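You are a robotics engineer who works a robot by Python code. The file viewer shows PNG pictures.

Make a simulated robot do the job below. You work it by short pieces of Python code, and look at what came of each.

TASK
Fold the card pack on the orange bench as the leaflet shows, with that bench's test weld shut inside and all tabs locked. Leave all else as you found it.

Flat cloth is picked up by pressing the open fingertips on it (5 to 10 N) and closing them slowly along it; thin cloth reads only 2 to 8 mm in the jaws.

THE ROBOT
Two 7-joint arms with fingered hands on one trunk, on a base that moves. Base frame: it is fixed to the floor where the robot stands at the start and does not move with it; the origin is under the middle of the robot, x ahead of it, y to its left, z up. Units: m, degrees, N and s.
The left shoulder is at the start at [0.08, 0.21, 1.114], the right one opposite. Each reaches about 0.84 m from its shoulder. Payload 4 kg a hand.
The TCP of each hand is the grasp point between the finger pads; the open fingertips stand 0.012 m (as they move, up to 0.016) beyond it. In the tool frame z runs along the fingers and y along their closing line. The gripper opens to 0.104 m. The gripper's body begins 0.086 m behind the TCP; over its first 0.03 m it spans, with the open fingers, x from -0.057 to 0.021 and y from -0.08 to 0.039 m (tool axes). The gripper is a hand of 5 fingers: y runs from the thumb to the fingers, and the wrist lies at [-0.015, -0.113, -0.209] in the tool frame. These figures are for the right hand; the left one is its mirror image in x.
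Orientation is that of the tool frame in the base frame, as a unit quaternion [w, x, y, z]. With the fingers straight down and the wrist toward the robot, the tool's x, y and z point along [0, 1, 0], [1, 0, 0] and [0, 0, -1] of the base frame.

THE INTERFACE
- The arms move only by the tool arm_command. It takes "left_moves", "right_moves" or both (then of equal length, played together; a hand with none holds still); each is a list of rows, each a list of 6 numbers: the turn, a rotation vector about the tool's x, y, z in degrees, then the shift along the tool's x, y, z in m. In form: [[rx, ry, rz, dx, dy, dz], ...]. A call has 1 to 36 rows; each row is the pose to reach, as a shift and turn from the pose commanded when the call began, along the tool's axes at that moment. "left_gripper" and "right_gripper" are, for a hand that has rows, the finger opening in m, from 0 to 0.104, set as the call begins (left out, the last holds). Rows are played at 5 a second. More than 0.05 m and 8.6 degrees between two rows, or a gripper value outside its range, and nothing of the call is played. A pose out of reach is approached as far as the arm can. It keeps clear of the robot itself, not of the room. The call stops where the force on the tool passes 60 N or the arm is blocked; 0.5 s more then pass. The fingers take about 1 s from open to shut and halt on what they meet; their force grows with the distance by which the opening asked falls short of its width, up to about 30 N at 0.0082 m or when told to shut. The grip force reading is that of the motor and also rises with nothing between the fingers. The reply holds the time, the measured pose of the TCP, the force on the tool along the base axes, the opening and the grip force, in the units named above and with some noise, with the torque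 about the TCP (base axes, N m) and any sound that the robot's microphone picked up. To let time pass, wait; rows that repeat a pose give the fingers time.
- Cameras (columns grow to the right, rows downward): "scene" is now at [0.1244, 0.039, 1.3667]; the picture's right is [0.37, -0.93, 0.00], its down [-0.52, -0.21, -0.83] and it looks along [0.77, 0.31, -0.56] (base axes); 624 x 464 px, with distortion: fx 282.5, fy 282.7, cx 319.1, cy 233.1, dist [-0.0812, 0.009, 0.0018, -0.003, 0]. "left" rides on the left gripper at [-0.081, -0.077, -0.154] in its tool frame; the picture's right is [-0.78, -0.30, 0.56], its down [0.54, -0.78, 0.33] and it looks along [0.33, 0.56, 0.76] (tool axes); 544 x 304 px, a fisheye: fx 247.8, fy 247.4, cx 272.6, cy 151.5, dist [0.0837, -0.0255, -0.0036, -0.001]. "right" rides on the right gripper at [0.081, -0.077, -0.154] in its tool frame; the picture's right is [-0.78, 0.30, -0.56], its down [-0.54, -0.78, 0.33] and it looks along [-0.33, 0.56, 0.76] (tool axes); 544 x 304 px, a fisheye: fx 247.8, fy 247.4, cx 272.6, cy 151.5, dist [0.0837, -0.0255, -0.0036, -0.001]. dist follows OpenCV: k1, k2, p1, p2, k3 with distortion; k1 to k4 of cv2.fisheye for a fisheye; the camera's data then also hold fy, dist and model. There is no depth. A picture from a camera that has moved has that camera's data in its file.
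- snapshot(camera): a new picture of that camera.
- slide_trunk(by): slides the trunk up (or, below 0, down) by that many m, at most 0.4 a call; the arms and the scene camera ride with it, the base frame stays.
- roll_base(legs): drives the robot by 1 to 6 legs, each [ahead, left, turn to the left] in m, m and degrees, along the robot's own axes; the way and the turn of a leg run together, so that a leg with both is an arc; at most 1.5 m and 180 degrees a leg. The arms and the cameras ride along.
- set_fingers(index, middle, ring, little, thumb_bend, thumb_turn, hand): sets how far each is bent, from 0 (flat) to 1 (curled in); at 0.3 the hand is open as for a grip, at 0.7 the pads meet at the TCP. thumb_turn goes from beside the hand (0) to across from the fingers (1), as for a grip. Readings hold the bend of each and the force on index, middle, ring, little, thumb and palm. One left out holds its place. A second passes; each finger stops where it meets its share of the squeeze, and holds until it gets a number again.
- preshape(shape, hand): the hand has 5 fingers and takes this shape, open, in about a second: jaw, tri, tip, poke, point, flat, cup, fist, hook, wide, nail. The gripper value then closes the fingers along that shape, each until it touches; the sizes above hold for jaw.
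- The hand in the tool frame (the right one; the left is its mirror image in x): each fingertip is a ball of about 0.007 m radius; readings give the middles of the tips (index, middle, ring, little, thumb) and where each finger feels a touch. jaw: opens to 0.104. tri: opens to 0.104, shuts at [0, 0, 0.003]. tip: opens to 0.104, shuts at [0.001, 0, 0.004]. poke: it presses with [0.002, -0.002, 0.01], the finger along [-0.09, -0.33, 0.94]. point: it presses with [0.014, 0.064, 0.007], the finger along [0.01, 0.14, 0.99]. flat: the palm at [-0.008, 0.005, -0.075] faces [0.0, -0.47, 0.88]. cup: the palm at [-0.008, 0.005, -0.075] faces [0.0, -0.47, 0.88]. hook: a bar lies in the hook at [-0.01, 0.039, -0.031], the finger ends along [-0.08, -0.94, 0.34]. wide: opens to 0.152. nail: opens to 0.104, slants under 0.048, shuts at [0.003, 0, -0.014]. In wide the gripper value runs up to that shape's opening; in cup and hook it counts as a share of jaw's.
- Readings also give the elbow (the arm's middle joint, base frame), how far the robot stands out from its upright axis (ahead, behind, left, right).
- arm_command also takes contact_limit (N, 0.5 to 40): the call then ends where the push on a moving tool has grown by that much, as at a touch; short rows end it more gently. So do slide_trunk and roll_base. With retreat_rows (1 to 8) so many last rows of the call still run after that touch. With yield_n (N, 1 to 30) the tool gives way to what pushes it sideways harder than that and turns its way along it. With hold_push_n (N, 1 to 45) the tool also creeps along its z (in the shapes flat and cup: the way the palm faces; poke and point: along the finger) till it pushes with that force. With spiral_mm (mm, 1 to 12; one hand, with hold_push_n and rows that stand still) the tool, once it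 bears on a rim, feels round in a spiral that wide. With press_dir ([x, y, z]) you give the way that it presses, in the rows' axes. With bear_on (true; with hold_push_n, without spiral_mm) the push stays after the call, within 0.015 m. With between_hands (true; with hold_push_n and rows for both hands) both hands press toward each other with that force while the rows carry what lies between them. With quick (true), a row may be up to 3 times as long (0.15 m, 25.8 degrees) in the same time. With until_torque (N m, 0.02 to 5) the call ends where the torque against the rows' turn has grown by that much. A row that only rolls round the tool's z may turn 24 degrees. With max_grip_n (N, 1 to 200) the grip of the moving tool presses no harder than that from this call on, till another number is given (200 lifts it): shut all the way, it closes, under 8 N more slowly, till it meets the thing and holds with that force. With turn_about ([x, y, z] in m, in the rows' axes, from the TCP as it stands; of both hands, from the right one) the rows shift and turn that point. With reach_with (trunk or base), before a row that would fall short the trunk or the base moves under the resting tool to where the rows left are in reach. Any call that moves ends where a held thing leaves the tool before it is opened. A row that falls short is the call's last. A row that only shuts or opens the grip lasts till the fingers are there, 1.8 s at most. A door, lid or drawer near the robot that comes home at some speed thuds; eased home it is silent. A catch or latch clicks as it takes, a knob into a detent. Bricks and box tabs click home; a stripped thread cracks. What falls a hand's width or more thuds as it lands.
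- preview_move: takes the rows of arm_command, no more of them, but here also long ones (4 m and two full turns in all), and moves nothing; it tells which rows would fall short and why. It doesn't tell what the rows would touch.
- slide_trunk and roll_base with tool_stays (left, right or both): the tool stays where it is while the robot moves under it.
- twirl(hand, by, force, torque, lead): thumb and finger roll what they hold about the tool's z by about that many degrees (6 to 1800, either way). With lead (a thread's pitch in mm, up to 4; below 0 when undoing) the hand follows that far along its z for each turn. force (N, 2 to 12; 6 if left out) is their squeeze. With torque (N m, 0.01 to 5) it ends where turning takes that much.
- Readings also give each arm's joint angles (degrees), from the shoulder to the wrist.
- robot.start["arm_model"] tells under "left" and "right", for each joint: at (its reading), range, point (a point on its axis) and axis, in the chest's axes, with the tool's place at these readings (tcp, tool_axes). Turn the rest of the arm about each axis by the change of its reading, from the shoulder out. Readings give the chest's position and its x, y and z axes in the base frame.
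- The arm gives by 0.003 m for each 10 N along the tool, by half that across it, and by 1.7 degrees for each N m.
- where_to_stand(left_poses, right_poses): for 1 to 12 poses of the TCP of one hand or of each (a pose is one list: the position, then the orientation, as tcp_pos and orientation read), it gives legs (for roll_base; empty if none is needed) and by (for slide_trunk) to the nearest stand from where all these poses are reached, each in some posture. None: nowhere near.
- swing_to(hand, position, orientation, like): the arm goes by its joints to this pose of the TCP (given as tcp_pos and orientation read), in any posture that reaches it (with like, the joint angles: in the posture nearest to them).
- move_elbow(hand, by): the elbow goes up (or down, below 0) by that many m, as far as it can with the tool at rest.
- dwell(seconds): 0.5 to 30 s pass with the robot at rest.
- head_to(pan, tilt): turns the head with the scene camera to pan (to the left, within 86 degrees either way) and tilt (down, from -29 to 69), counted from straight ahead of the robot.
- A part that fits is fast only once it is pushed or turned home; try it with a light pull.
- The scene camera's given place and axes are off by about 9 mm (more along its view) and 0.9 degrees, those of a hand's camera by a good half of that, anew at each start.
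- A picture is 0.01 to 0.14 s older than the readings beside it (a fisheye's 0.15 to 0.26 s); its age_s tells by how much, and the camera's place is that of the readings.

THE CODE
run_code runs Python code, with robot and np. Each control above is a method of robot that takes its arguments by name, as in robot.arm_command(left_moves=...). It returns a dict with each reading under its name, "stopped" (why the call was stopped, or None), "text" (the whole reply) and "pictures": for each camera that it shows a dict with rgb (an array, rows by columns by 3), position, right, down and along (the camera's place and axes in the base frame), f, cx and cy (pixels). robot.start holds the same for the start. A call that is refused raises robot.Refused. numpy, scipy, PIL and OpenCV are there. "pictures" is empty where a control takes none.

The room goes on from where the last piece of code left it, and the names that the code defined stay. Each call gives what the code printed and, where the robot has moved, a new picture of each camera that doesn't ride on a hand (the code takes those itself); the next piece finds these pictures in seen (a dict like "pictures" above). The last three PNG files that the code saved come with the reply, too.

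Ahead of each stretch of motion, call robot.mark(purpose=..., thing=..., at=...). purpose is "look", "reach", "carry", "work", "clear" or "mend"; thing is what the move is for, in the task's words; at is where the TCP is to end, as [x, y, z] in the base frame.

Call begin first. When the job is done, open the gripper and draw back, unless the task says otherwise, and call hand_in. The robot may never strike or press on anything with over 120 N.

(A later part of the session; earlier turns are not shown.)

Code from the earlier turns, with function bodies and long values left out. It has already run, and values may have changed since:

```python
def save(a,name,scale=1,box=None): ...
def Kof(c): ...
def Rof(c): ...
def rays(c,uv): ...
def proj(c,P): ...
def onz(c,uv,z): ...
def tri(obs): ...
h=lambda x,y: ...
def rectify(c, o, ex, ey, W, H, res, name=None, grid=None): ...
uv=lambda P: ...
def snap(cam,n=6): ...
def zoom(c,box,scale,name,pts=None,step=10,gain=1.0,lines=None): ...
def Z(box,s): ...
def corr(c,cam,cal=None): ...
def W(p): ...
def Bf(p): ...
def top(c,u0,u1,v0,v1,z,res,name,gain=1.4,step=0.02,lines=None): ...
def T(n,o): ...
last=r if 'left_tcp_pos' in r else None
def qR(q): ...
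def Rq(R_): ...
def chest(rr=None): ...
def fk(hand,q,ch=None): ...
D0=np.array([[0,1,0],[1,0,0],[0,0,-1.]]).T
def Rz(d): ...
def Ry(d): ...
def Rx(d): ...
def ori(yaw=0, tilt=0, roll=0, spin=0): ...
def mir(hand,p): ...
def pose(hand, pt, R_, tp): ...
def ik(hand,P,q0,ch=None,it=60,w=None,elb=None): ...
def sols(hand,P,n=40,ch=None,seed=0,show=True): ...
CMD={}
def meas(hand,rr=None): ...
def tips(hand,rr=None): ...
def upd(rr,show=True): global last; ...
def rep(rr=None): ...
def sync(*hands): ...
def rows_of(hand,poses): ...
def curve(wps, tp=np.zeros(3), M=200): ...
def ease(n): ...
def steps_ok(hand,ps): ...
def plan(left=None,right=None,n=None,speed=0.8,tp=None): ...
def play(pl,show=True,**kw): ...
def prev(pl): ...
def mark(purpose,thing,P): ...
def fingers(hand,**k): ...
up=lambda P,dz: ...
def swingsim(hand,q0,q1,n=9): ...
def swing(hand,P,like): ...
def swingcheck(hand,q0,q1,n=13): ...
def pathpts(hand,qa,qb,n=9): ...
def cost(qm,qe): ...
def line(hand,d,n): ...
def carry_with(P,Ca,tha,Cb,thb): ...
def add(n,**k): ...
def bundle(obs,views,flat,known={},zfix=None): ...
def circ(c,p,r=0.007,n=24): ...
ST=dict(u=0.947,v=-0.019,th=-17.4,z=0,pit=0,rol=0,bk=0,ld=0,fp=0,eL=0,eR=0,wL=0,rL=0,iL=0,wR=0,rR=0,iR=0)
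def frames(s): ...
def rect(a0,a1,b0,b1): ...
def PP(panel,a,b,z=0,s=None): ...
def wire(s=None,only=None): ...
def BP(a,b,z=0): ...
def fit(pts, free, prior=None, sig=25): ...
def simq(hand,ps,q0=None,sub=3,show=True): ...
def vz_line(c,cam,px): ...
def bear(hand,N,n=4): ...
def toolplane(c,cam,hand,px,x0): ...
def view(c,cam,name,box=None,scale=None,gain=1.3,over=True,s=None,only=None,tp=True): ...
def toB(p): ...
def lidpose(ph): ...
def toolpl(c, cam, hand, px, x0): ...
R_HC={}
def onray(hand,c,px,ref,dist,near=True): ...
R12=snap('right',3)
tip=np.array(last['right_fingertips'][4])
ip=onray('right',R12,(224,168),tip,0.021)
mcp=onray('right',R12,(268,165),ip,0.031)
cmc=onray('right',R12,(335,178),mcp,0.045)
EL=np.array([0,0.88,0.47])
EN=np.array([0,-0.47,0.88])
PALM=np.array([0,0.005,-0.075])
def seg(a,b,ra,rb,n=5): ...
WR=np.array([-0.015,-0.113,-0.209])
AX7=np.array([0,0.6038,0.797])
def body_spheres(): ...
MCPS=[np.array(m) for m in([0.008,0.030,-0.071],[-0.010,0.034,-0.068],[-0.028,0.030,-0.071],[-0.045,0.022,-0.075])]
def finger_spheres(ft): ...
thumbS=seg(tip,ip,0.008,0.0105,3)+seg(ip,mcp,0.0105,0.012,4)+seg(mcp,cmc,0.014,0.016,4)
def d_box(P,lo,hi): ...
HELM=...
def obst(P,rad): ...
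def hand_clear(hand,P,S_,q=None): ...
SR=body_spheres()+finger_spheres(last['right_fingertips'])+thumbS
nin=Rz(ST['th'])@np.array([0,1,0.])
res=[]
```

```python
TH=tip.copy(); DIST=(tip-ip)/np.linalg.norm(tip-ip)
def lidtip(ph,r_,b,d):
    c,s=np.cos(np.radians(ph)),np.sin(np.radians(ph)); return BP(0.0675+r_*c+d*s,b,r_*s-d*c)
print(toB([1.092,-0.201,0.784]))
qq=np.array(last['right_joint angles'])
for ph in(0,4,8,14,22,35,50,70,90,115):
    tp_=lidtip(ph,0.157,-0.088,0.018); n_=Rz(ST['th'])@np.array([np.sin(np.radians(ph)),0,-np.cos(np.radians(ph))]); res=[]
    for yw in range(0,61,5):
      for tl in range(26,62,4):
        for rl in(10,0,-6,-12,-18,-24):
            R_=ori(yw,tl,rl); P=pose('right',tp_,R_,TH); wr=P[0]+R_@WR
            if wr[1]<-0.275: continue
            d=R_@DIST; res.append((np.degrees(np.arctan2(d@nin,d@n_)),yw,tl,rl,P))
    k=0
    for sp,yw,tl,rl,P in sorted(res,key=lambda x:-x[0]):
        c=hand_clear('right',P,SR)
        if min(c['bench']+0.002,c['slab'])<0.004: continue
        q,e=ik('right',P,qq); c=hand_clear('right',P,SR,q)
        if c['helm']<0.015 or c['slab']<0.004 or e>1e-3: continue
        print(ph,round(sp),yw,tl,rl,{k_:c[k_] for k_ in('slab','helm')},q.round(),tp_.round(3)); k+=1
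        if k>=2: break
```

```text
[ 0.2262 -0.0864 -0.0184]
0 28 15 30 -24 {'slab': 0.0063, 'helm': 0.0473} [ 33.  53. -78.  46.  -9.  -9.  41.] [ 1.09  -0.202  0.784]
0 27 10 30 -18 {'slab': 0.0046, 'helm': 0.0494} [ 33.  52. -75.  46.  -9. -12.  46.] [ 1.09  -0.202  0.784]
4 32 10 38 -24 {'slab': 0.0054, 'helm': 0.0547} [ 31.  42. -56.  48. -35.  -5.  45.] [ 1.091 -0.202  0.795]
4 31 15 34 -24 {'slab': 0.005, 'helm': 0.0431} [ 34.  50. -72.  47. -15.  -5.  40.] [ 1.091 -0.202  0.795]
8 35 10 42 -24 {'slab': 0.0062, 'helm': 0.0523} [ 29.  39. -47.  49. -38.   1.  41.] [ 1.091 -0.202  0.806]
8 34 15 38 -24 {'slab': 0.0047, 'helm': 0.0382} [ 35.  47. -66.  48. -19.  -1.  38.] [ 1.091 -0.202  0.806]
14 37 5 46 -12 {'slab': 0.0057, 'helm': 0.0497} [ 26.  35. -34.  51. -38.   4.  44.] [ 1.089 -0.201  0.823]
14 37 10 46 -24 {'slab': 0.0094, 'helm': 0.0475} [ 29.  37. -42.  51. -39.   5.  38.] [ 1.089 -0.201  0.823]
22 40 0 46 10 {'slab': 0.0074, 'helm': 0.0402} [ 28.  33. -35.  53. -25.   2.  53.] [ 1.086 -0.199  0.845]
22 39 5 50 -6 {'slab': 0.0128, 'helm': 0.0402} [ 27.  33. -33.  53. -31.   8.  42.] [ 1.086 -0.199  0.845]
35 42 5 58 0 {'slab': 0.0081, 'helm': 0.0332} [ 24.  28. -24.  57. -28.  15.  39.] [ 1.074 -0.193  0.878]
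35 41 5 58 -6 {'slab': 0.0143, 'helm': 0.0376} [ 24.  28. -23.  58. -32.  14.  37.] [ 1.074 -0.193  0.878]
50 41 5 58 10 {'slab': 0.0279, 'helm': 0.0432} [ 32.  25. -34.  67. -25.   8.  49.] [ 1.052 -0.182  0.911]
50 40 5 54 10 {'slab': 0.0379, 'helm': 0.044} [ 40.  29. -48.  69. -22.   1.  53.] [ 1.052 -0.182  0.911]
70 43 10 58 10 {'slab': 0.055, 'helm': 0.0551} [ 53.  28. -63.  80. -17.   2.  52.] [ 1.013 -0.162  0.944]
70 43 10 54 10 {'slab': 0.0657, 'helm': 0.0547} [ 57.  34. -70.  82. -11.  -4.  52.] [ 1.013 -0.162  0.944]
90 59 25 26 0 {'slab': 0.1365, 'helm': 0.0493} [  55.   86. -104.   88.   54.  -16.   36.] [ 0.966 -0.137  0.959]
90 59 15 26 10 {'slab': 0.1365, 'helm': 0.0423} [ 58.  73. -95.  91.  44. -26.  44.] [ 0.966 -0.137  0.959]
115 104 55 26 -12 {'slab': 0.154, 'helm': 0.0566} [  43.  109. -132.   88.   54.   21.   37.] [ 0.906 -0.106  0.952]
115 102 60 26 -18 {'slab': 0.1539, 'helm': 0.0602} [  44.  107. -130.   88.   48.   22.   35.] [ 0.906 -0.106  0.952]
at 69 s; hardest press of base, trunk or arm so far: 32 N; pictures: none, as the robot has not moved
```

```python
R0g=ori(11,30,-19)
A=pose('right',[1.045,-0.195,0.822],R0g,TH); B=pose('right',[1.062,-0.2015,0.797],R0g,TH); C_=pose('right',[1.076,-0.2015,0.7865],R0g,TH)
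pl=plan(right=[A,B,C_],tp=TH,speed=0.5)
qs=simq('right',pl['right'],show=False)
for P,q in zip(pl['right'],qs): print(hand_clear('right',P,SR,q))
mark('reach','card pack lid',C_)
play(pl); print(tips('right')[4],toB(tips('right')[4]))
R13=snap('right',3); zr=view(R13,'right','b.png',box=(120,80,400,270),gain=1.8,only=['fp','ld'])
```

```text
{'bench': 0.0293, 'slab': 0.0456, 'helm': 0.0625, 'leaf': 0.3341, 'weld': 0.1661}
{'bench': 0.0278, 'slab': 0.0432, 'helm': 0.0607, 'leaf': 0.3398, 'weld': 0.1665}
{'bench': 0.0249, 'slab': 0.0353, 'helm': 0.0596, 'leaf': 0.3443, 'weld': 0.1662}
{'bench': 0.0206, 'slab': 0.028, 'helm': 0.0583, 'leaf': 0.3477, 'weld': 0.1652}
{'bench': 0.0157, 'slab': 0.0215, 'helm': 0.058, 'leaf': 0.3502, 'weld': 0.164}
{'bench': 0.0062, 'slab': 0.0118, 'helm': 0.0525, 'leaf': 0.3556, 'weld': 0.1675}
{'bench': 0.0042, 'slab': 0.0071, 'helm': 0.0486, 'leaf': 0.3571, 'weld': 0.1716}
{'bench': 0.003, 'slab': 0.0053, 'helm': 0.0485, 'leaf': 0.3571, 'weld': 0.1753}
t 71.4 stopped: None
  > left_touch: [[-0.0058, 0.0608, 0.0062], [0.0097, 0.0667, 0.0087], [0.0283, 0.0589, 0.0049], -, -]
  > right_touch: [-, -, -, -, [0.0081, -0.0311, -0.0779]]
  > right joints allow a turn about the tool's z of: [110.0, -80.0]
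  > hardest press of base, trunk or arm so far: 32 N
  > stops so far: 1
left [0.8926 0.0741 0.784 ] err [-0.1  0.  -0.3] 0.1deg F [-5.2  4.2 19.8] ff [7.0, 11.0, 1.3, 0.0, 0.0, 0.1] q [53, 48, -105, 88, 32, -20, 17] elb [0.56 0.42 0.99]
right [ 1.0922 -0.2412  0.803 ] err [-1.3  1.4  1.2] 0.5deg F [0.9 2.1 1.2] ff [0.1, 0.0, 0.1, 0.1, 2.4, 0.0] q [38, 51, -79, 52, -8, -14, 44] elb [ 0.61 -0.35  0.99]
[ 1.0689 -0.2015  0.7827] [ 0.206  -0.0975 -0.0197]
at 71 s; hardest press of base, trunk or arm so far: 32 N; pictures: scene, b.png
```

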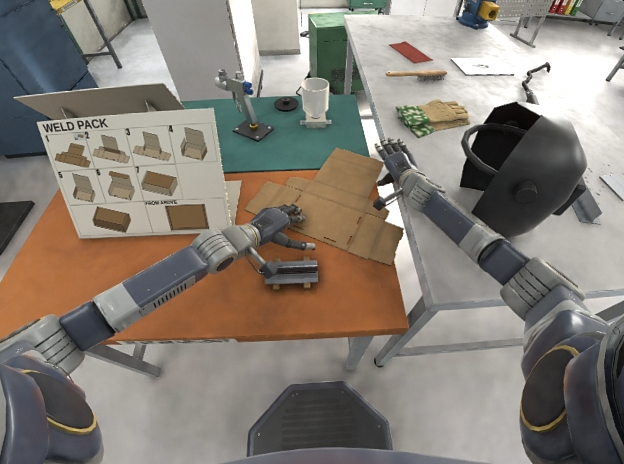

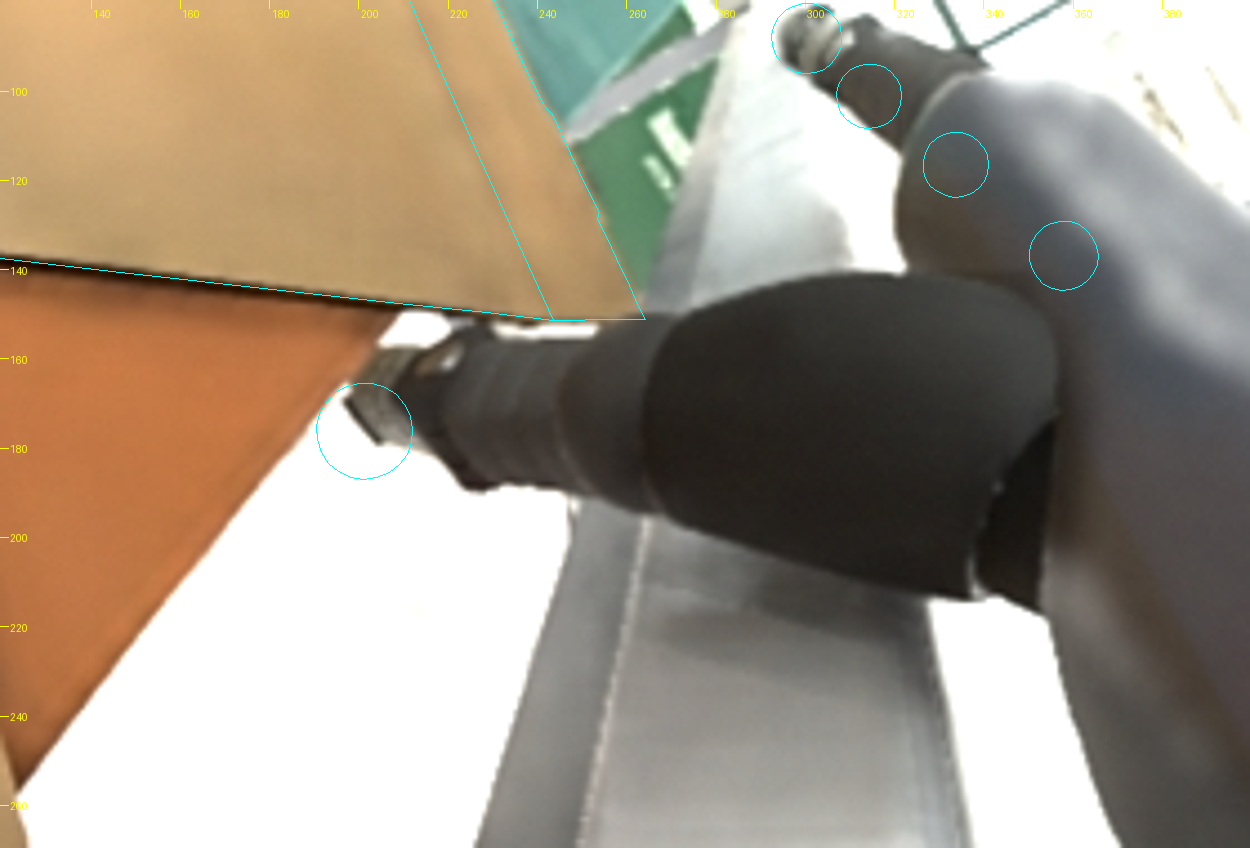

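```python
print(last['right_bend'],last['right_fingertips'][4])
p,R_=CMD['right']; ps=[(p+np.array([0.004,0.0008,0.0025]),R_)]+[(p+np.array([x,0.001,0.0025]),R_) for x in(0.010,0.016,0.021,0.021)]
play({'right':ps}); print(last['right_bend'],last['right_fingertips'][4],tips('right')[4],toB(tips('right')[4]))
R13=snap('right',3); zr=view(R13,'right','b.png',box=(120,80,400,270),gain=1.8,only=['fp','ld'])
```

```text
[0.01, 0.03, 0.03, 0.0, 0.33, 0.52] [0.0476, -0.016, -0.0033]
t 72.5 stopped: None
  > left_touch: [[-0.0063, 0.0607, 0.005], [0.0102, 0.0683, 0.0085], [0.0278, 0.0593, 0.0045], -, -]
  > right_touch: [-, -, -, -, [0.0031, -0.0311, -0.0739]]
  > right joints allow a turn about the tool's z of: [90.0, -70.0]
  > hardest press of base, trunk or arm so far: 32 N
  > stops so far: 1
left [0.8924 0.0743 0.7839] err [-0.2  0.3 -0.4] 0.3deg F [-4.   3.1 18.9] ff [7.1, 10.6, 1.3, 0.1, 0.0, 0.1] q [53, 48, -105, 88, 32, -20, 17] elb [0.56 0.42 0.99]
right [ 1.1116 -0.2375  0.805 ] err [-2.9  4.1  0.7] 0.7deg F [-3.   7.6  1. ] ff [0.0, 0.0, 0.1, 0.1, 7.0, 0.0] q [32, 53, -76, 46, -9, -13, 45] elb [ 0.63 -0.34  1.  ]
[0.01, 0.03, 0.03, 0.02, 0.32, 0.75] [0.0497, -0.0351, -0.0027] [ 1.0729 -0.202   0.7742] [ 0.2097 -0.0962 -0.0282]
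at 73 s; hardest press of base, trunk or arm so far: 32 N; pictures: scene, b.png
```

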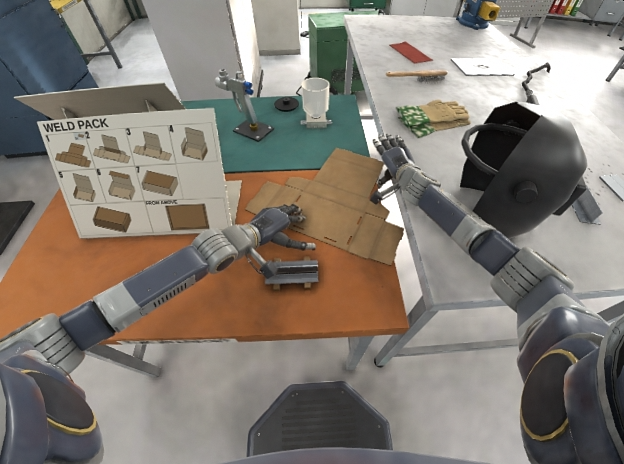

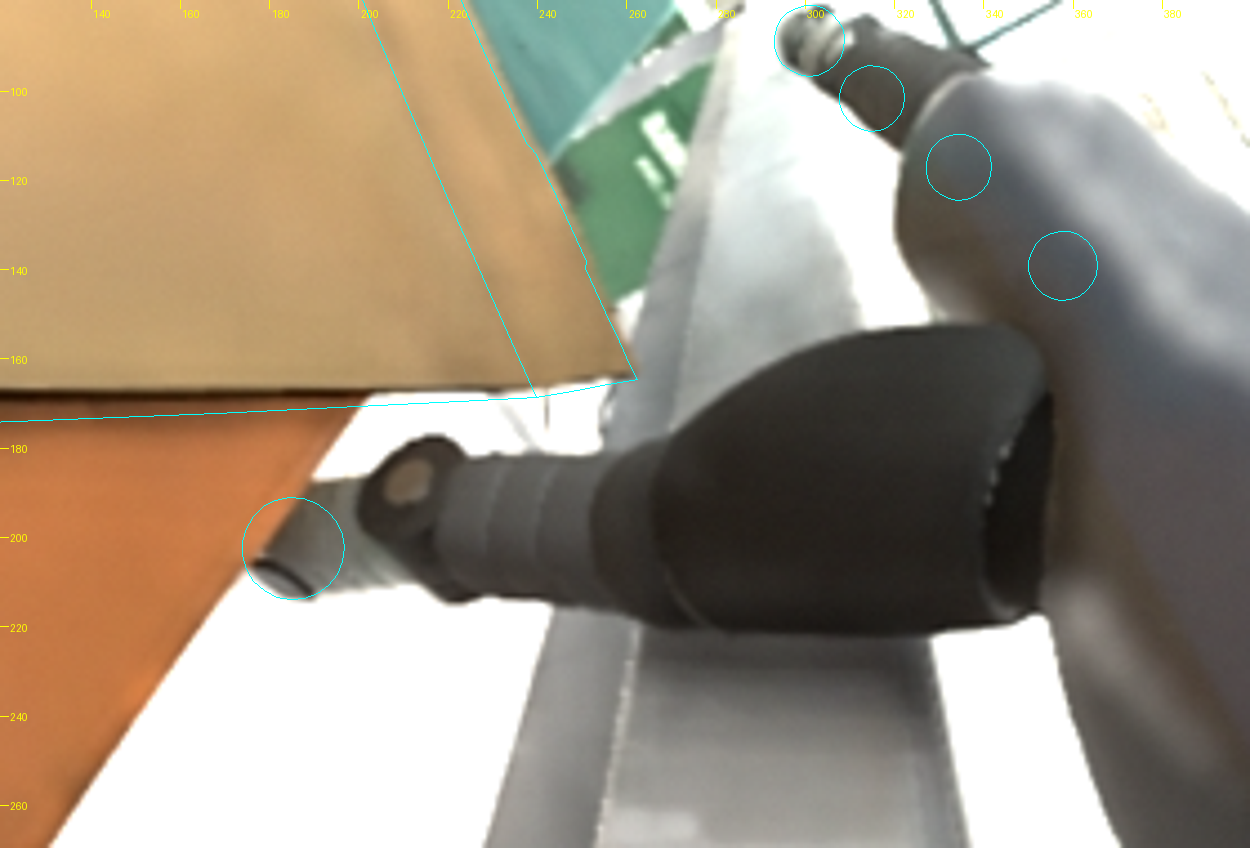

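```python
p,R_=meas('right'); print('contact',p+R_@np.array([0.0031,-0.0311,-0.0739]))
p,R_=CMD['right']; ps=[(p+np.array(d),R_) for d in([-0.008,0.005,0.004],[-0.016,0.008,0.014],[-0.02,0.01,0.03],[-0.02,0.012,0.04])]
mark('mend','card pack lid',ps[-1])
play({'right':ps}); print(last['right_bend'],last['right_fingertips'][4],tips('right')[4])
R13=snap('right',3); zr=view(R13,'right','b.png',box=(60,40,400,304),gain=1.8)
```

```text
contact [ 1.0453 -0.2303  0.8496]
t 74.2 stopped: None
  > left_touch: [[-0.0075, 0.0592, 0.0061], [0.0101, 0.0669, 0.0073], [0.0271, 0.0588, 0.0052], -, -]
  > right joints allow a turn about the tool's z of: [120.0, -90.0]
  > hardest press of base, trunk or arm so far: 32 N
  > stops so far: 1
left [0.8926 0.074  0.7841] err [-0.  -0.1 -0.2] 0.1deg F [-4.9  2.6 19.7] ff [7.3, 10.6, 1.3, 0.0, 0.1, 0.0] q [53, 48, -105, 88, 32, -20, 17] elb [0.56 0.42 0.99]
right [ 1.0938 -0.2312  0.8446] err [-0.7 -1.6  0.3] 0.4deg F [-0.5 -0.3  0.3] ff [0.0, 0.0, 0.1, 0.0, 0.0, 0.0] q [40, 57, -84, 59, -1, -20, 44] elb [ 0.62 -0.37  1.02]
[0.01, 0.03, 0.03, 0.02, 0.32, 0.66] [0.0617, -0.0378, -0.0122] [ 1.0454 -0.1837  0.8166]
at 74 s; hardest press of base, trunk or arm so far: 32 N; pictures: scene, b.png
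```

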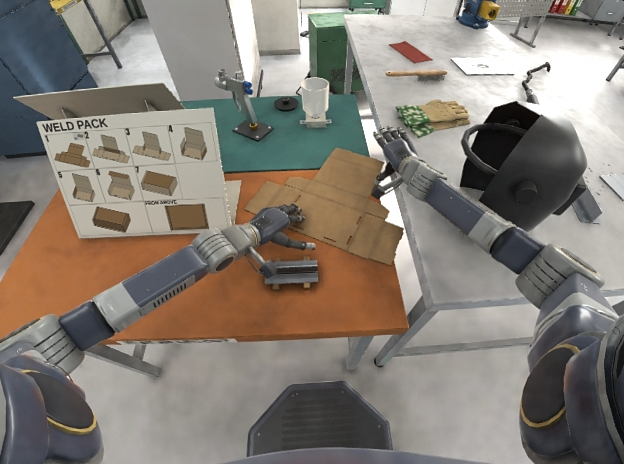

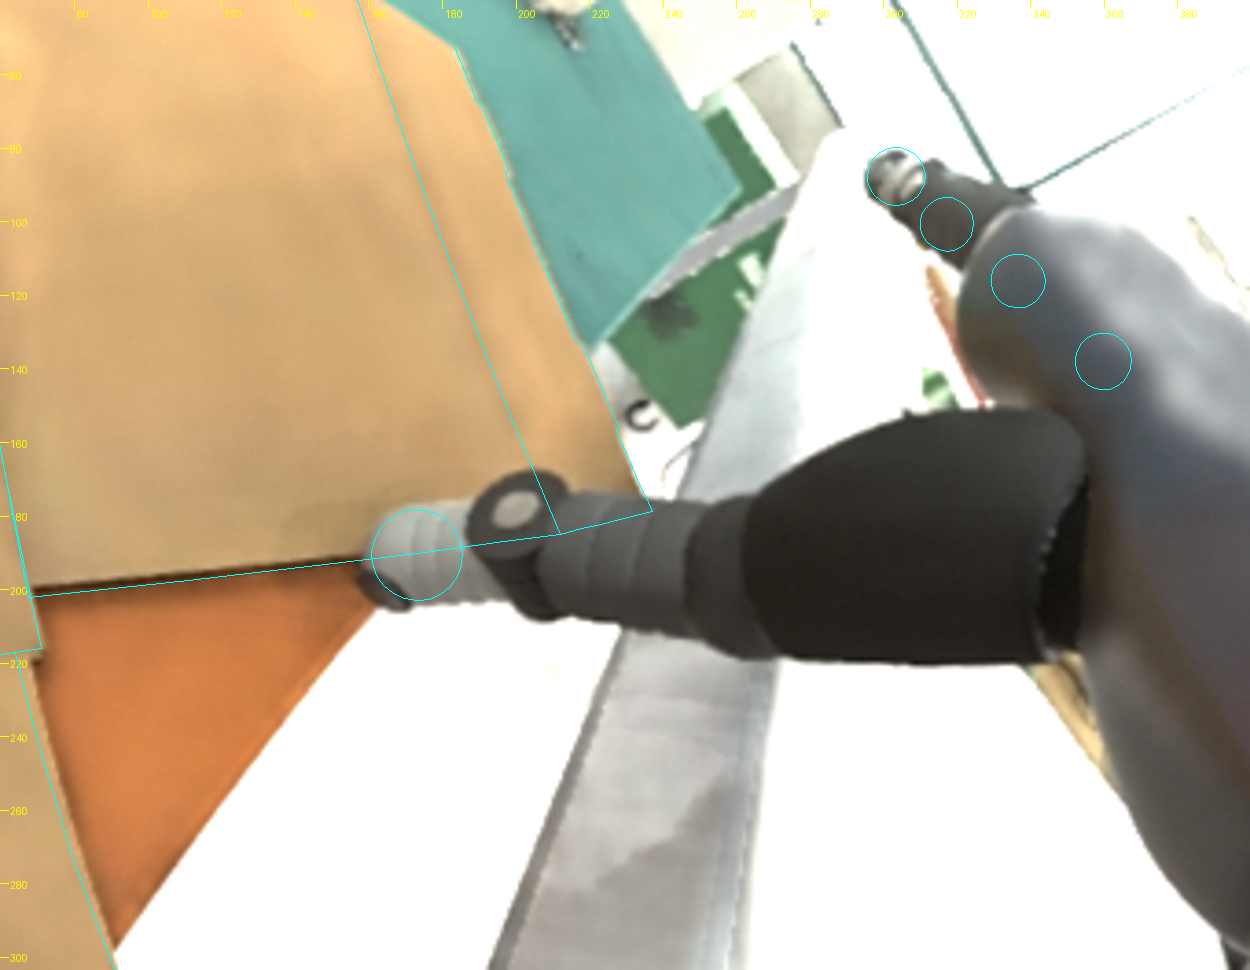

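```python
def obst(P,rad):
    return dict(bench=(d_box(P,[0.628,-0.188,0.76],[1.62,0.78,0.8003])-rad).min(),slab=(d_box(P,[0.655,-1.5,0.81],[2.3,-0.231,0.851])-rad).min(),
      helm=(np.linalg.norm(P[:,None]-HELM[None],axis=2).min(1)-rad).min(),
      leaf=(np.maximum(0.215-P[:,1],np.maximum((0.903+(P[:,2]-0.80)*0.615-P[:,0])*0.852,P[:,2]-1.065))-rad).min(),weld=(d_box(P,[0.728,0,0.8],[0.812,0.121,0.84])-rad).min())
HK=[]
for m,sc,x in zip(MCPS,(0.95,1,0.95,0.8),(0.005,-0.011,-0.028,-0.043)):
    pts=[m+np.array(d)*sc for d in([0,0,0],[0,0.031,0.030],[0,0.015,0.051],[0,-0.002,0.057])]
    for k,p_ in enumerate(pts): p_[0]=m[0]+(x-m[0])*k/3
    HK.append(pts)
SH=body_spheres()
for f in HK: SH+=seg(f[0],f[1],0.009,0.009,4)+seg(f[1],f[2],0.009,0.008,3)+seg(f[2],f[3],0.008,0.007,3)
SH+=seg([0.02,-0.03,-0.09],[0.04,0.0,-0.065],0.018,0.013,3)+seg([0.04,0.0,-0.065],[0.05,0.04,-0.045],0.011,0.008,3)
res=[]
for yw in(-30,-20,-10,0,10,20):
  for sg in range(20,61,5):
    for ln in(0,10,20,30):
        # heading to the right (spin -90), wrist swung toward the robot by sg, hand leaning left by ln
        R_=Rz(yw)@Rx(-ln)@Ry(-sg)@Rz(-90)@D0
        tp=np.array([f[3] for f in HK])@R_.T
        k=int(np.argmax(tp[:,2]))
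        for k in(0,1,2):
          for dz in(0.788,0.783):
            for vt in(-0.197,-0.201,-0.205):
                P=pose('right',[1.10,vt,dz],R_,HK[k][3]); c=hand_clear('right',P,SH)
                zt=(tp+P[0])[:,2]
                if min(c['bench'],c['slab'])>0.001 and (zt[:k]>0.811).all():
                    d=R_@(HK[k][3]-HK[k][2]); wr=P[0]+R_@WR
                    res.append((round(np.degrees(np.arctan2(d@nin,-d[2]))),yw,sg,ln,k,dz,vt,c['bench'],c['slab'],wr.round(3).tolist(),round(np.linalg.norm(wr-[0.44,-0.195,1.185]),3),zt.round(3).tolist()))
print(len(res))
for x in sorted(res,key=lambda x:x[10])[:25]: print(x)
```

```text
0
at 74 s; hardest press of base, trunk or arm so far: 32 N; pictures: none, as the robot has not moved
```

```python
res=[]
for yw in(-20,-10,0,10,20,30):
  for sg in range(0,61,10):
    for ln in(-10,0,10,20,30):
        R_=Rz(yw)@Rx(-ln)@Ry(-sg)@Rz(-90)@D0
        tp=np.array([f[3] for f in HK])@R_.T
        for k in(0,1,2):
          for dz in(0.789,0.783):
            for vt in(-0.196,-0.200,-0.205):
                P=pose('right',[1.10,vt,dz],R_,HK[k][3]); c=hand_clear('right',P,SH)
                zt=(tp+P[0])[:,2]
                if (zt[:k]>0.808).all():
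                    d=R_@(HK[k][3]-HK[k][2]); wr=P[0]+R_@WR
                    res.append((min(c['bench'],c['slab']),round(np.degrees(np.arctan2(d@nin,-d[2]))),yw,sg,ln,k,dz,vt,c['bench'],c['slab'],wr.round(3).tolist(),round(float(np.linalg.norm(wr-[0.44,-0.195,1.185])),3),zt.round(3).tolist()))
for x in sorted(res,key=lambda x:-x[0])[:16]: print(x)
print(Rz(0)@Rx(-20)@Ry(-30)@Rz(-90)@D0@WR)
```

```text
(0.0007, 28, 20, 0, 30, 0, 0.789, -0.196, 0.001, 0.0007, [1.007, 0.002, 0.885], 0.671, [0.789, 0.786, 0.789, 0.796])
(0.0002, 34, 10, 10, 30, 0, 0.789, -0.196, 0.001, 0.0002, [1.01, 0.007, 0.879], 0.678, [0.789, 0.784, 0.784, 0.789])
(0.0002, 34, 10, 10, 30, 0, 0.783, -0.196, 0.0003, 0.0002, [1.01, 0.007, 0.873], 0.681, [0.783, 0.778, 0.778, 0.783])
(-0.0017, 32, 10, 0, 30, 0, 0.789, -0.2, 0.0006, -0.0017, [1.042, 0.011, 0.885], 0.704, [0.789, 0.786, 0.789, 0.796])
(-0.002, 36, 10, 20, 30, 0, 0.789, -0.196, 0.001, -0.002, [0.98, -0.005, 0.869], 0.654, [0.789, 0.781, 0.779, 0.781])
(-0.002, 36, 10, 20, 30, 0, 0.783, -0.196, -0.0004, -0.002, [0.98, -0.005, 0.863], 0.657, [0.783, 0.775, 0.773, 0.775])
(-0.0024, 79, 10, 20, -10, 0, 0.783, -0.196, 0.001, -0.0024, [0.998, -0.104, 0.979], 0.602, [0.783, 0.772, 0.772, 0.78])
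(-0.0024, 58, 10, 30, 10, 0, 0.783, -0.196, 0.001, -0.0024, [0.959, -0.052, 0.913], 0.604, [0.783, 0.771, 0.767, 0.769])
(-0.0026, 38, 0, 20, 30, 0, 0.789, -0.2, 0.0006, -0.0026, [1.015, 0.009, 0.869], 0.688, [0.789, 0.781, 0.779, 0.781])
(-0.0026, 38, 0, 20, 30, 0, 0.783, -0.2, -0.0004, -0.0026, [1.015, 0.009, 0.863], 0.69, [0.783, 0.775, 0.773, 0.775])
(-0.0027, 32, 10, 0, 30, 0, 0.783, -0.2, -0.0027, -0.0017, [1.042, 0.011, 0.879], 0.707, [0.783, 0.78, 0.783, 0.79])
(-0.0027, 82, 10, 40, -10, 0, 0.783, -0.196, -0.0023, -0.0027, [0.943, -0.106, 0.94], 0.567, [0.783, 0.768, 0.762, 0.763])
(-0.0027, 28, 20, 0, 30, 0, 0.783, -0.196, -0.0027, 0.0007, [1.007, 0.002, 0.879], 0.674, [0.783, 0.78, 0.783, 0.79])
(-0.0028, 56, 10, 20, 10, 0, 0.783, -0.196, 0.001, -0.0028, [0.987, -0.044, 0.93], 0.623, [0.783, 0.773, 0.772, 0.777])
(-0.0029, 71, 10, 40, 0, 0, 0.783, -0.2, -0.0026, -0.0029, [0.939, -0.085, 0.917], 0.577, [0.783, 0.768, 0.762, 0.762])
(-0.0029, 69, 20, 40, 0, 0, 0.783, -0.196, 0.0004, -0.0029, [0.921, -0.111, 0.917], 0.557, [0.783, 0.768, 0.762, 0.762])
[-0.1175  0.1655  0.1244]
at 74 s; hardest press of base, trunk or arm so far: 32 N; pictures: none, as the robot has not moved
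```

```python
TH=np.array([-0.0005,-0.0228,0.0027])
P2=pose('right',[1.05,-0.198,0.838],ori(14,34),TH)
pl=plan(right=[(CMD['right'][0]+[-0.003,0.008,0.008],CMD['right'][1]),P2],n=6)
mark('mend','card pack lid',P2)
play(pl,False,right_gripper=0.03)
fingers('right',index=0.03,middle=0.03,ring=0.03,little=0.03)
R0g=ori(14,35,0)
B=pose('right',[1.068,-0.2005,0.803],R0g,TH); C_=pose('right',[1.082,-0.2005,0.793],R0g,TH)
pl=plan(right=[B,C_],tp=TH,n=6); qs=simq('right',pl['right'],show=False)
ft=[[0.0113,0.0937,-0.0219],[-0.0109,0.102,-0.0143],[-0.032,0.0941,-0.0215],[-0.0533,0.0747,-0.0342]]
ipS=np.array([0.002,-0.0255,-0.018]); mcS=np.array([0.006,-0.029,-0.048]); cmS=np.array([0.018,-0.022,-0.09])
SR=body_spheres()+finger_spheres(ft)+seg(TH,ipS,0.008,0.0105,3)+seg(ipS,mcS,0.0105,0.012,4)+seg(mcS,cmS,0.016,0.021,4)
print(hand_clear('right',pl['right'][-1],SR,qs[-1]))
mark('reach','card pack lid',C_)
play(pl); print(last['right_bend'],last['right_fingertips'][4],tips('right')[4],toB(tips('right')[4]))
R13=snap('right',3); zr=view(R13,'right','b.png',box=(160,100,400,280),gain=1.8,only=['fp','ld'])
```

```text
right bend [0.15, 0.15, 0.13, 0.1, 0.54, 0.99] tips [[0.0101, 0.0788, -0.007], [-0.0106, 0.0838, -0.0031], [-0.0311, 0.0828, -0.012], [-0.0505, 0.0692, -0.0287], [-0.0004, -0.0297, 0.0027]]
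{'bench': 0.0037, 'slab': 0.0056, 'helm': 0.0437, 'leaf': 0.3483, 'weld': 0.1733}
t 78.9 stopped: None
  > left_touch: [[-0.0071, 0.06, 0.0064], [0.0095, 0.0672, 0.0072], [0.027, 0.0591, 0.0041], -, -]
  > right joints allow a turn about the tool's z of: [130.0, -60.0]
  > hardest press of base, trunk or arm so far: 32 N
  > stops so far: 1
left [0.8926 0.074  0.784 ] err [-0.  -0.1 -0.3] 0.1deg F [-4.9  3.1 19.4] ff [7.4, 10.6, 1.3, 0.0, 0.1, 0.0] q [53, 48, -105, 88, 32, -20, 17] elb [0.56 0.42 0.99]
right [ 1.0986 -0.1962  0.8061] err [ 0.1 -0.3 -2.2] 0.4deg F [ 0.4  0.5 -0.2] ff [0.1, 0.0, 0.1, 0.1, 0.1, 0.1] q [36, 52, -79, 47, 8, 0, 46] elb [ 0.62 -0.35  0.99]
[0.02, 0.03, 0.03, 0.01, 0.61, 1.0] [-0.0004, -0.0297, 0.0027] [ 1.0766 -0.2021  0.7868] [ 0.2131 -0.0945 -0.0156]
at 79 s; hardest press of base, trunk or arm so far: 32 N; pictures: scene, b.png
```

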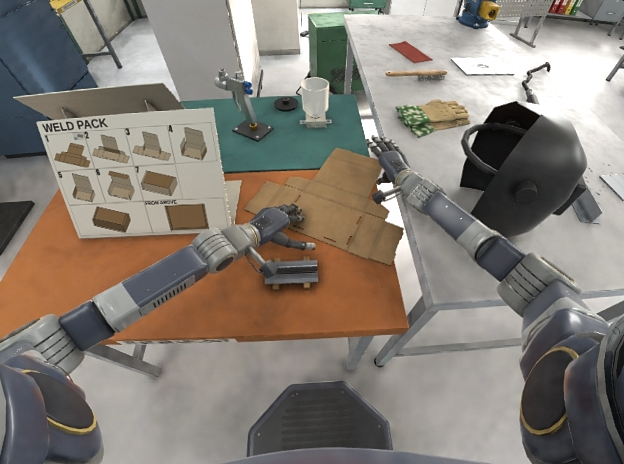

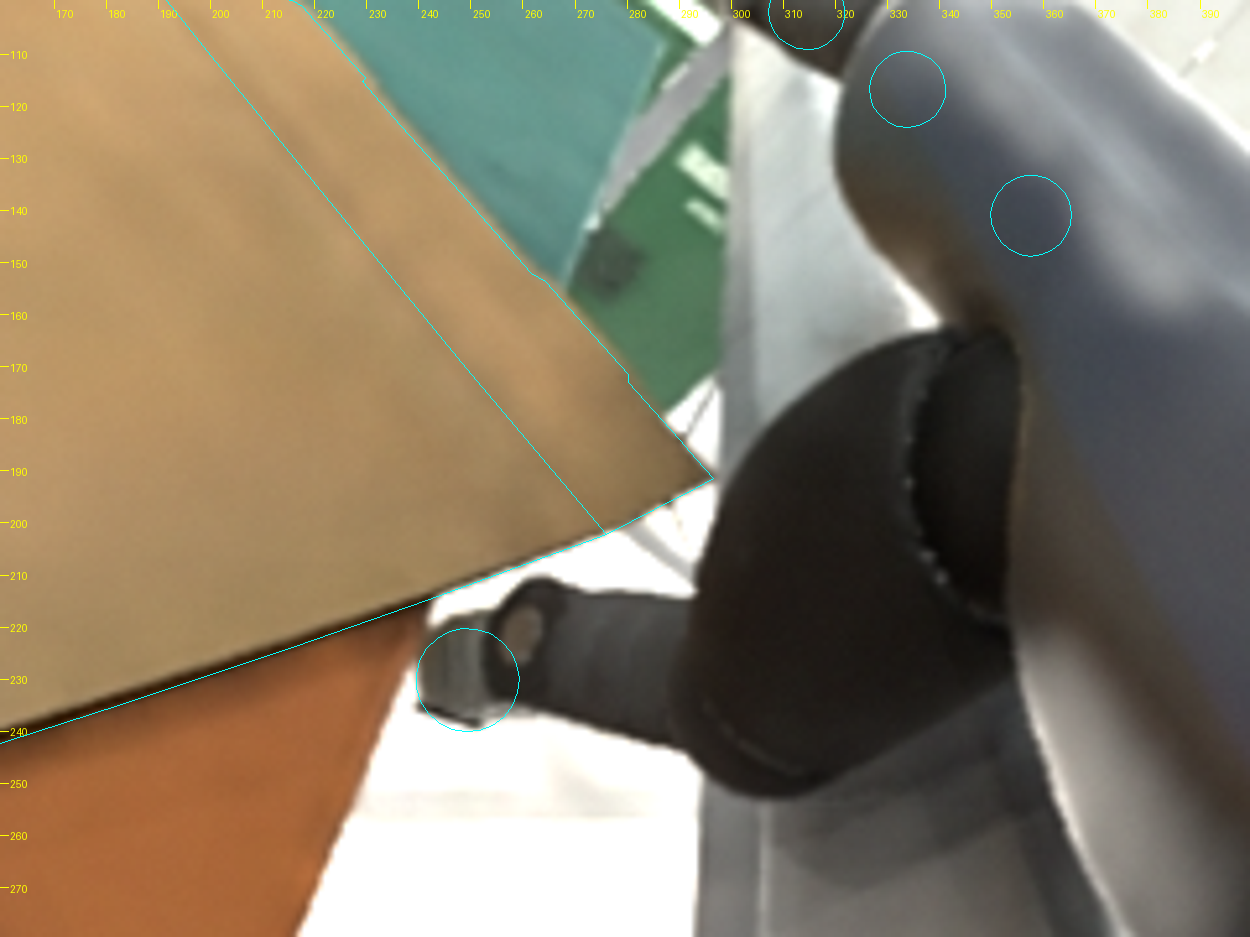

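```python
TH=np.array([-0.0004,-0.0297,0.0027])
def cmdtip(hand,tp): return CMD[hand][0]+CMD[hand][1]@mir(hand,tp)
t0=cmdtip('right',TH); print(t0)
C_=pose('right',t0+[0.010,0.0015,0.0035],ori(14,37,0),TH)
pl=plan(right=[C_],tp=TH,n=3); pl['right'].append(C_)
play(pl); print(last['right_bend'],last['right_fingertips'][4],tips('right')[4],toB(tips('right')[4]))
R13=snap('right',3); zr=view(R13,'right','b.png',box=(160,100,400,280),gain=1.8,only=['fp','ld'])
```

```text
[ 1.0765 -0.2018  0.789 ]
t 79.8 stopped: None
  > left_touch: [[-0.0068, 0.0609, 0.0061], [0.0097, 0.0674, 0.0088], [0.0271, 0.059, 0.0054], -, -]
  > right_touch: [-, -, -, -, [0.0032, -0.0248, -0.0065]]
  > right joints allow a turn about the tool's z of: [130.0, -50.0]
  > hardest press of base, trunk or arm so far: 32 N
  > stops so far: 1
left [0.8931 0.0737 0.784 ] err [ 0.4 -0.4 -0.3] 0.0deg F [-4.2  3.1 19.7] ff [7.1, 10.6, 1.4, 0.0, 0.0, 0.0] q [53, 48, -105, 88, 32, -20, 17] elb [0.56 0.42 0.99]
right [ 1.1089 -0.1949  0.8144] err [ 1.1 -0.4  1.8] 0.2deg F [-1.1 -0.6 -0.2] ff [0.1, 0.0, 0.0, 0.0, 1.0, 0.0] q [34, 52, -76, 45, 8, 2, 45] elb [ 0.62 -0.34  0.99]
[0.02, 0.03, 0.03, 0.0, 0.61, 1.0] [0.0002, -0.0306, 0.0029] [ 1.0868 -0.2001  0.7937] [ 0.2212 -0.0881 -0.0087]
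at 80 s; hardest press of base, trunk or arm so far: 32 N; pictures: scene, b.png
```

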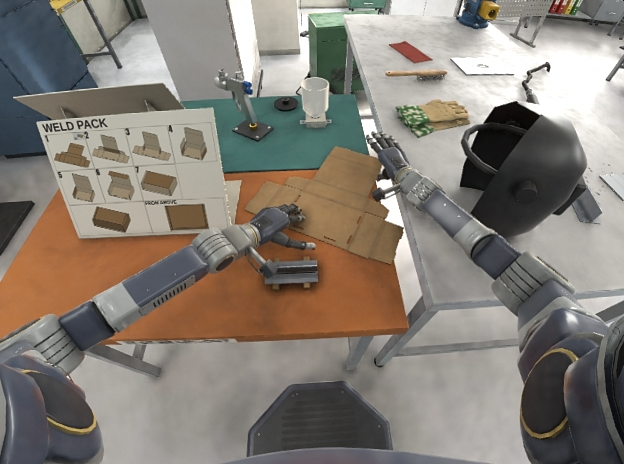

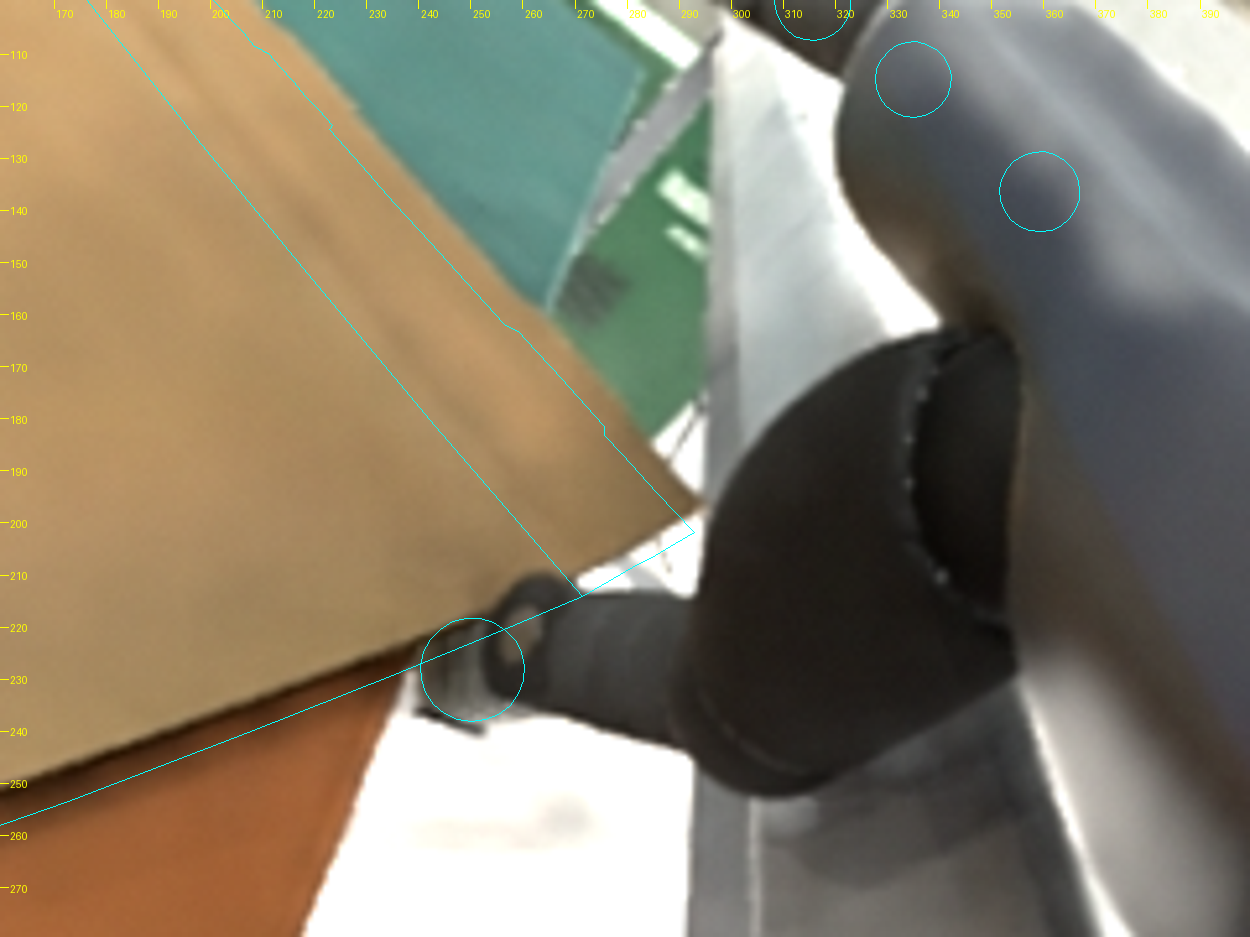

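```python
t0=cmdtip('right',TH); bh=Rz(ST['th'])@np.array([0,1.,0]); ah=Rz(ST['th'])@np.array([1.,0,0])
C_=pose('right',t0+bh*0.004+[0,0,0.02],ori(15,44,0),TH)
pl=plan(right=[C_],tp=TH,n=4); qs=simq('right',pl['right'],show=False); print(hand_clear('right',C_,SR,qs[-1]))
mark('work','card pack lid',C_)
play(pl); print(last['right_bend'],last['right_fingertips'][4],tips('right')[4],toB(tips('right')[4]))
ST.update(bk=8.5)
R13=snap('right',3); zr=view(R13,'right','b.png',box=(60,40,400,304),gain=1.8)
L13=snap('left',3); zl=view(L13,'left','a.png',box=(180,0,430,130),gain=1.5)
```

```text
{'bench': 0.0106, 'slab': 0.0123, 'helm': 0.0434, 'leaf': 0.3498, 'weld': 0.1729}
t 81.1 stopped: None
  > left_touch: [[-0.0059, 0.0604, 0.0062], [0.011, 0.0687, 0.0082], [0.0281, 0.0592, 0.0047], -, -]
  > right_touch: [-, -, -, -, [0.0036, -0.0262, -0.0059]]
  > right joints allow a turn about the tool's z of: [20.0, -70.0]
  > hardest press of base, trunk or arm so far: 32 N
  > stops so far: 1
left [0.8931 0.0737 0.784 ] err [ 0.4 -0.4 -0.3] 0.1deg F [-3.4  2.3 18.6] ff [6.9, 10.7, 1.3, 0.0, 0.1, 0.1] q [53, 48, -105, 88, 32, -20, 17] elb [0.56 0.42 0.99]
right [ 1.1058 -0.1941  0.8335] err [-1.3 -2.8 -1.6] 0.4deg F [ 0.6 -1.9 -0.9] ff [0.1, 0.0, 0.0, 0.0, 1.5, 0.1] q [34, 46, -66, 47, 4, 8, 38] elb [ 0.61 -0.33  0.97]
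[0.02, 0.03, 0.03, 0.02, 0.6, 1.0] [-0.0005, -0.0305, 0.003] [ 1.0868 -0.1996  0.8101] [ 0.221  -0.0875  0.0077]
at 81 s; hardest press of base, trunk or arm so far: 32 N; pictures: scene, b.png, a.png
```

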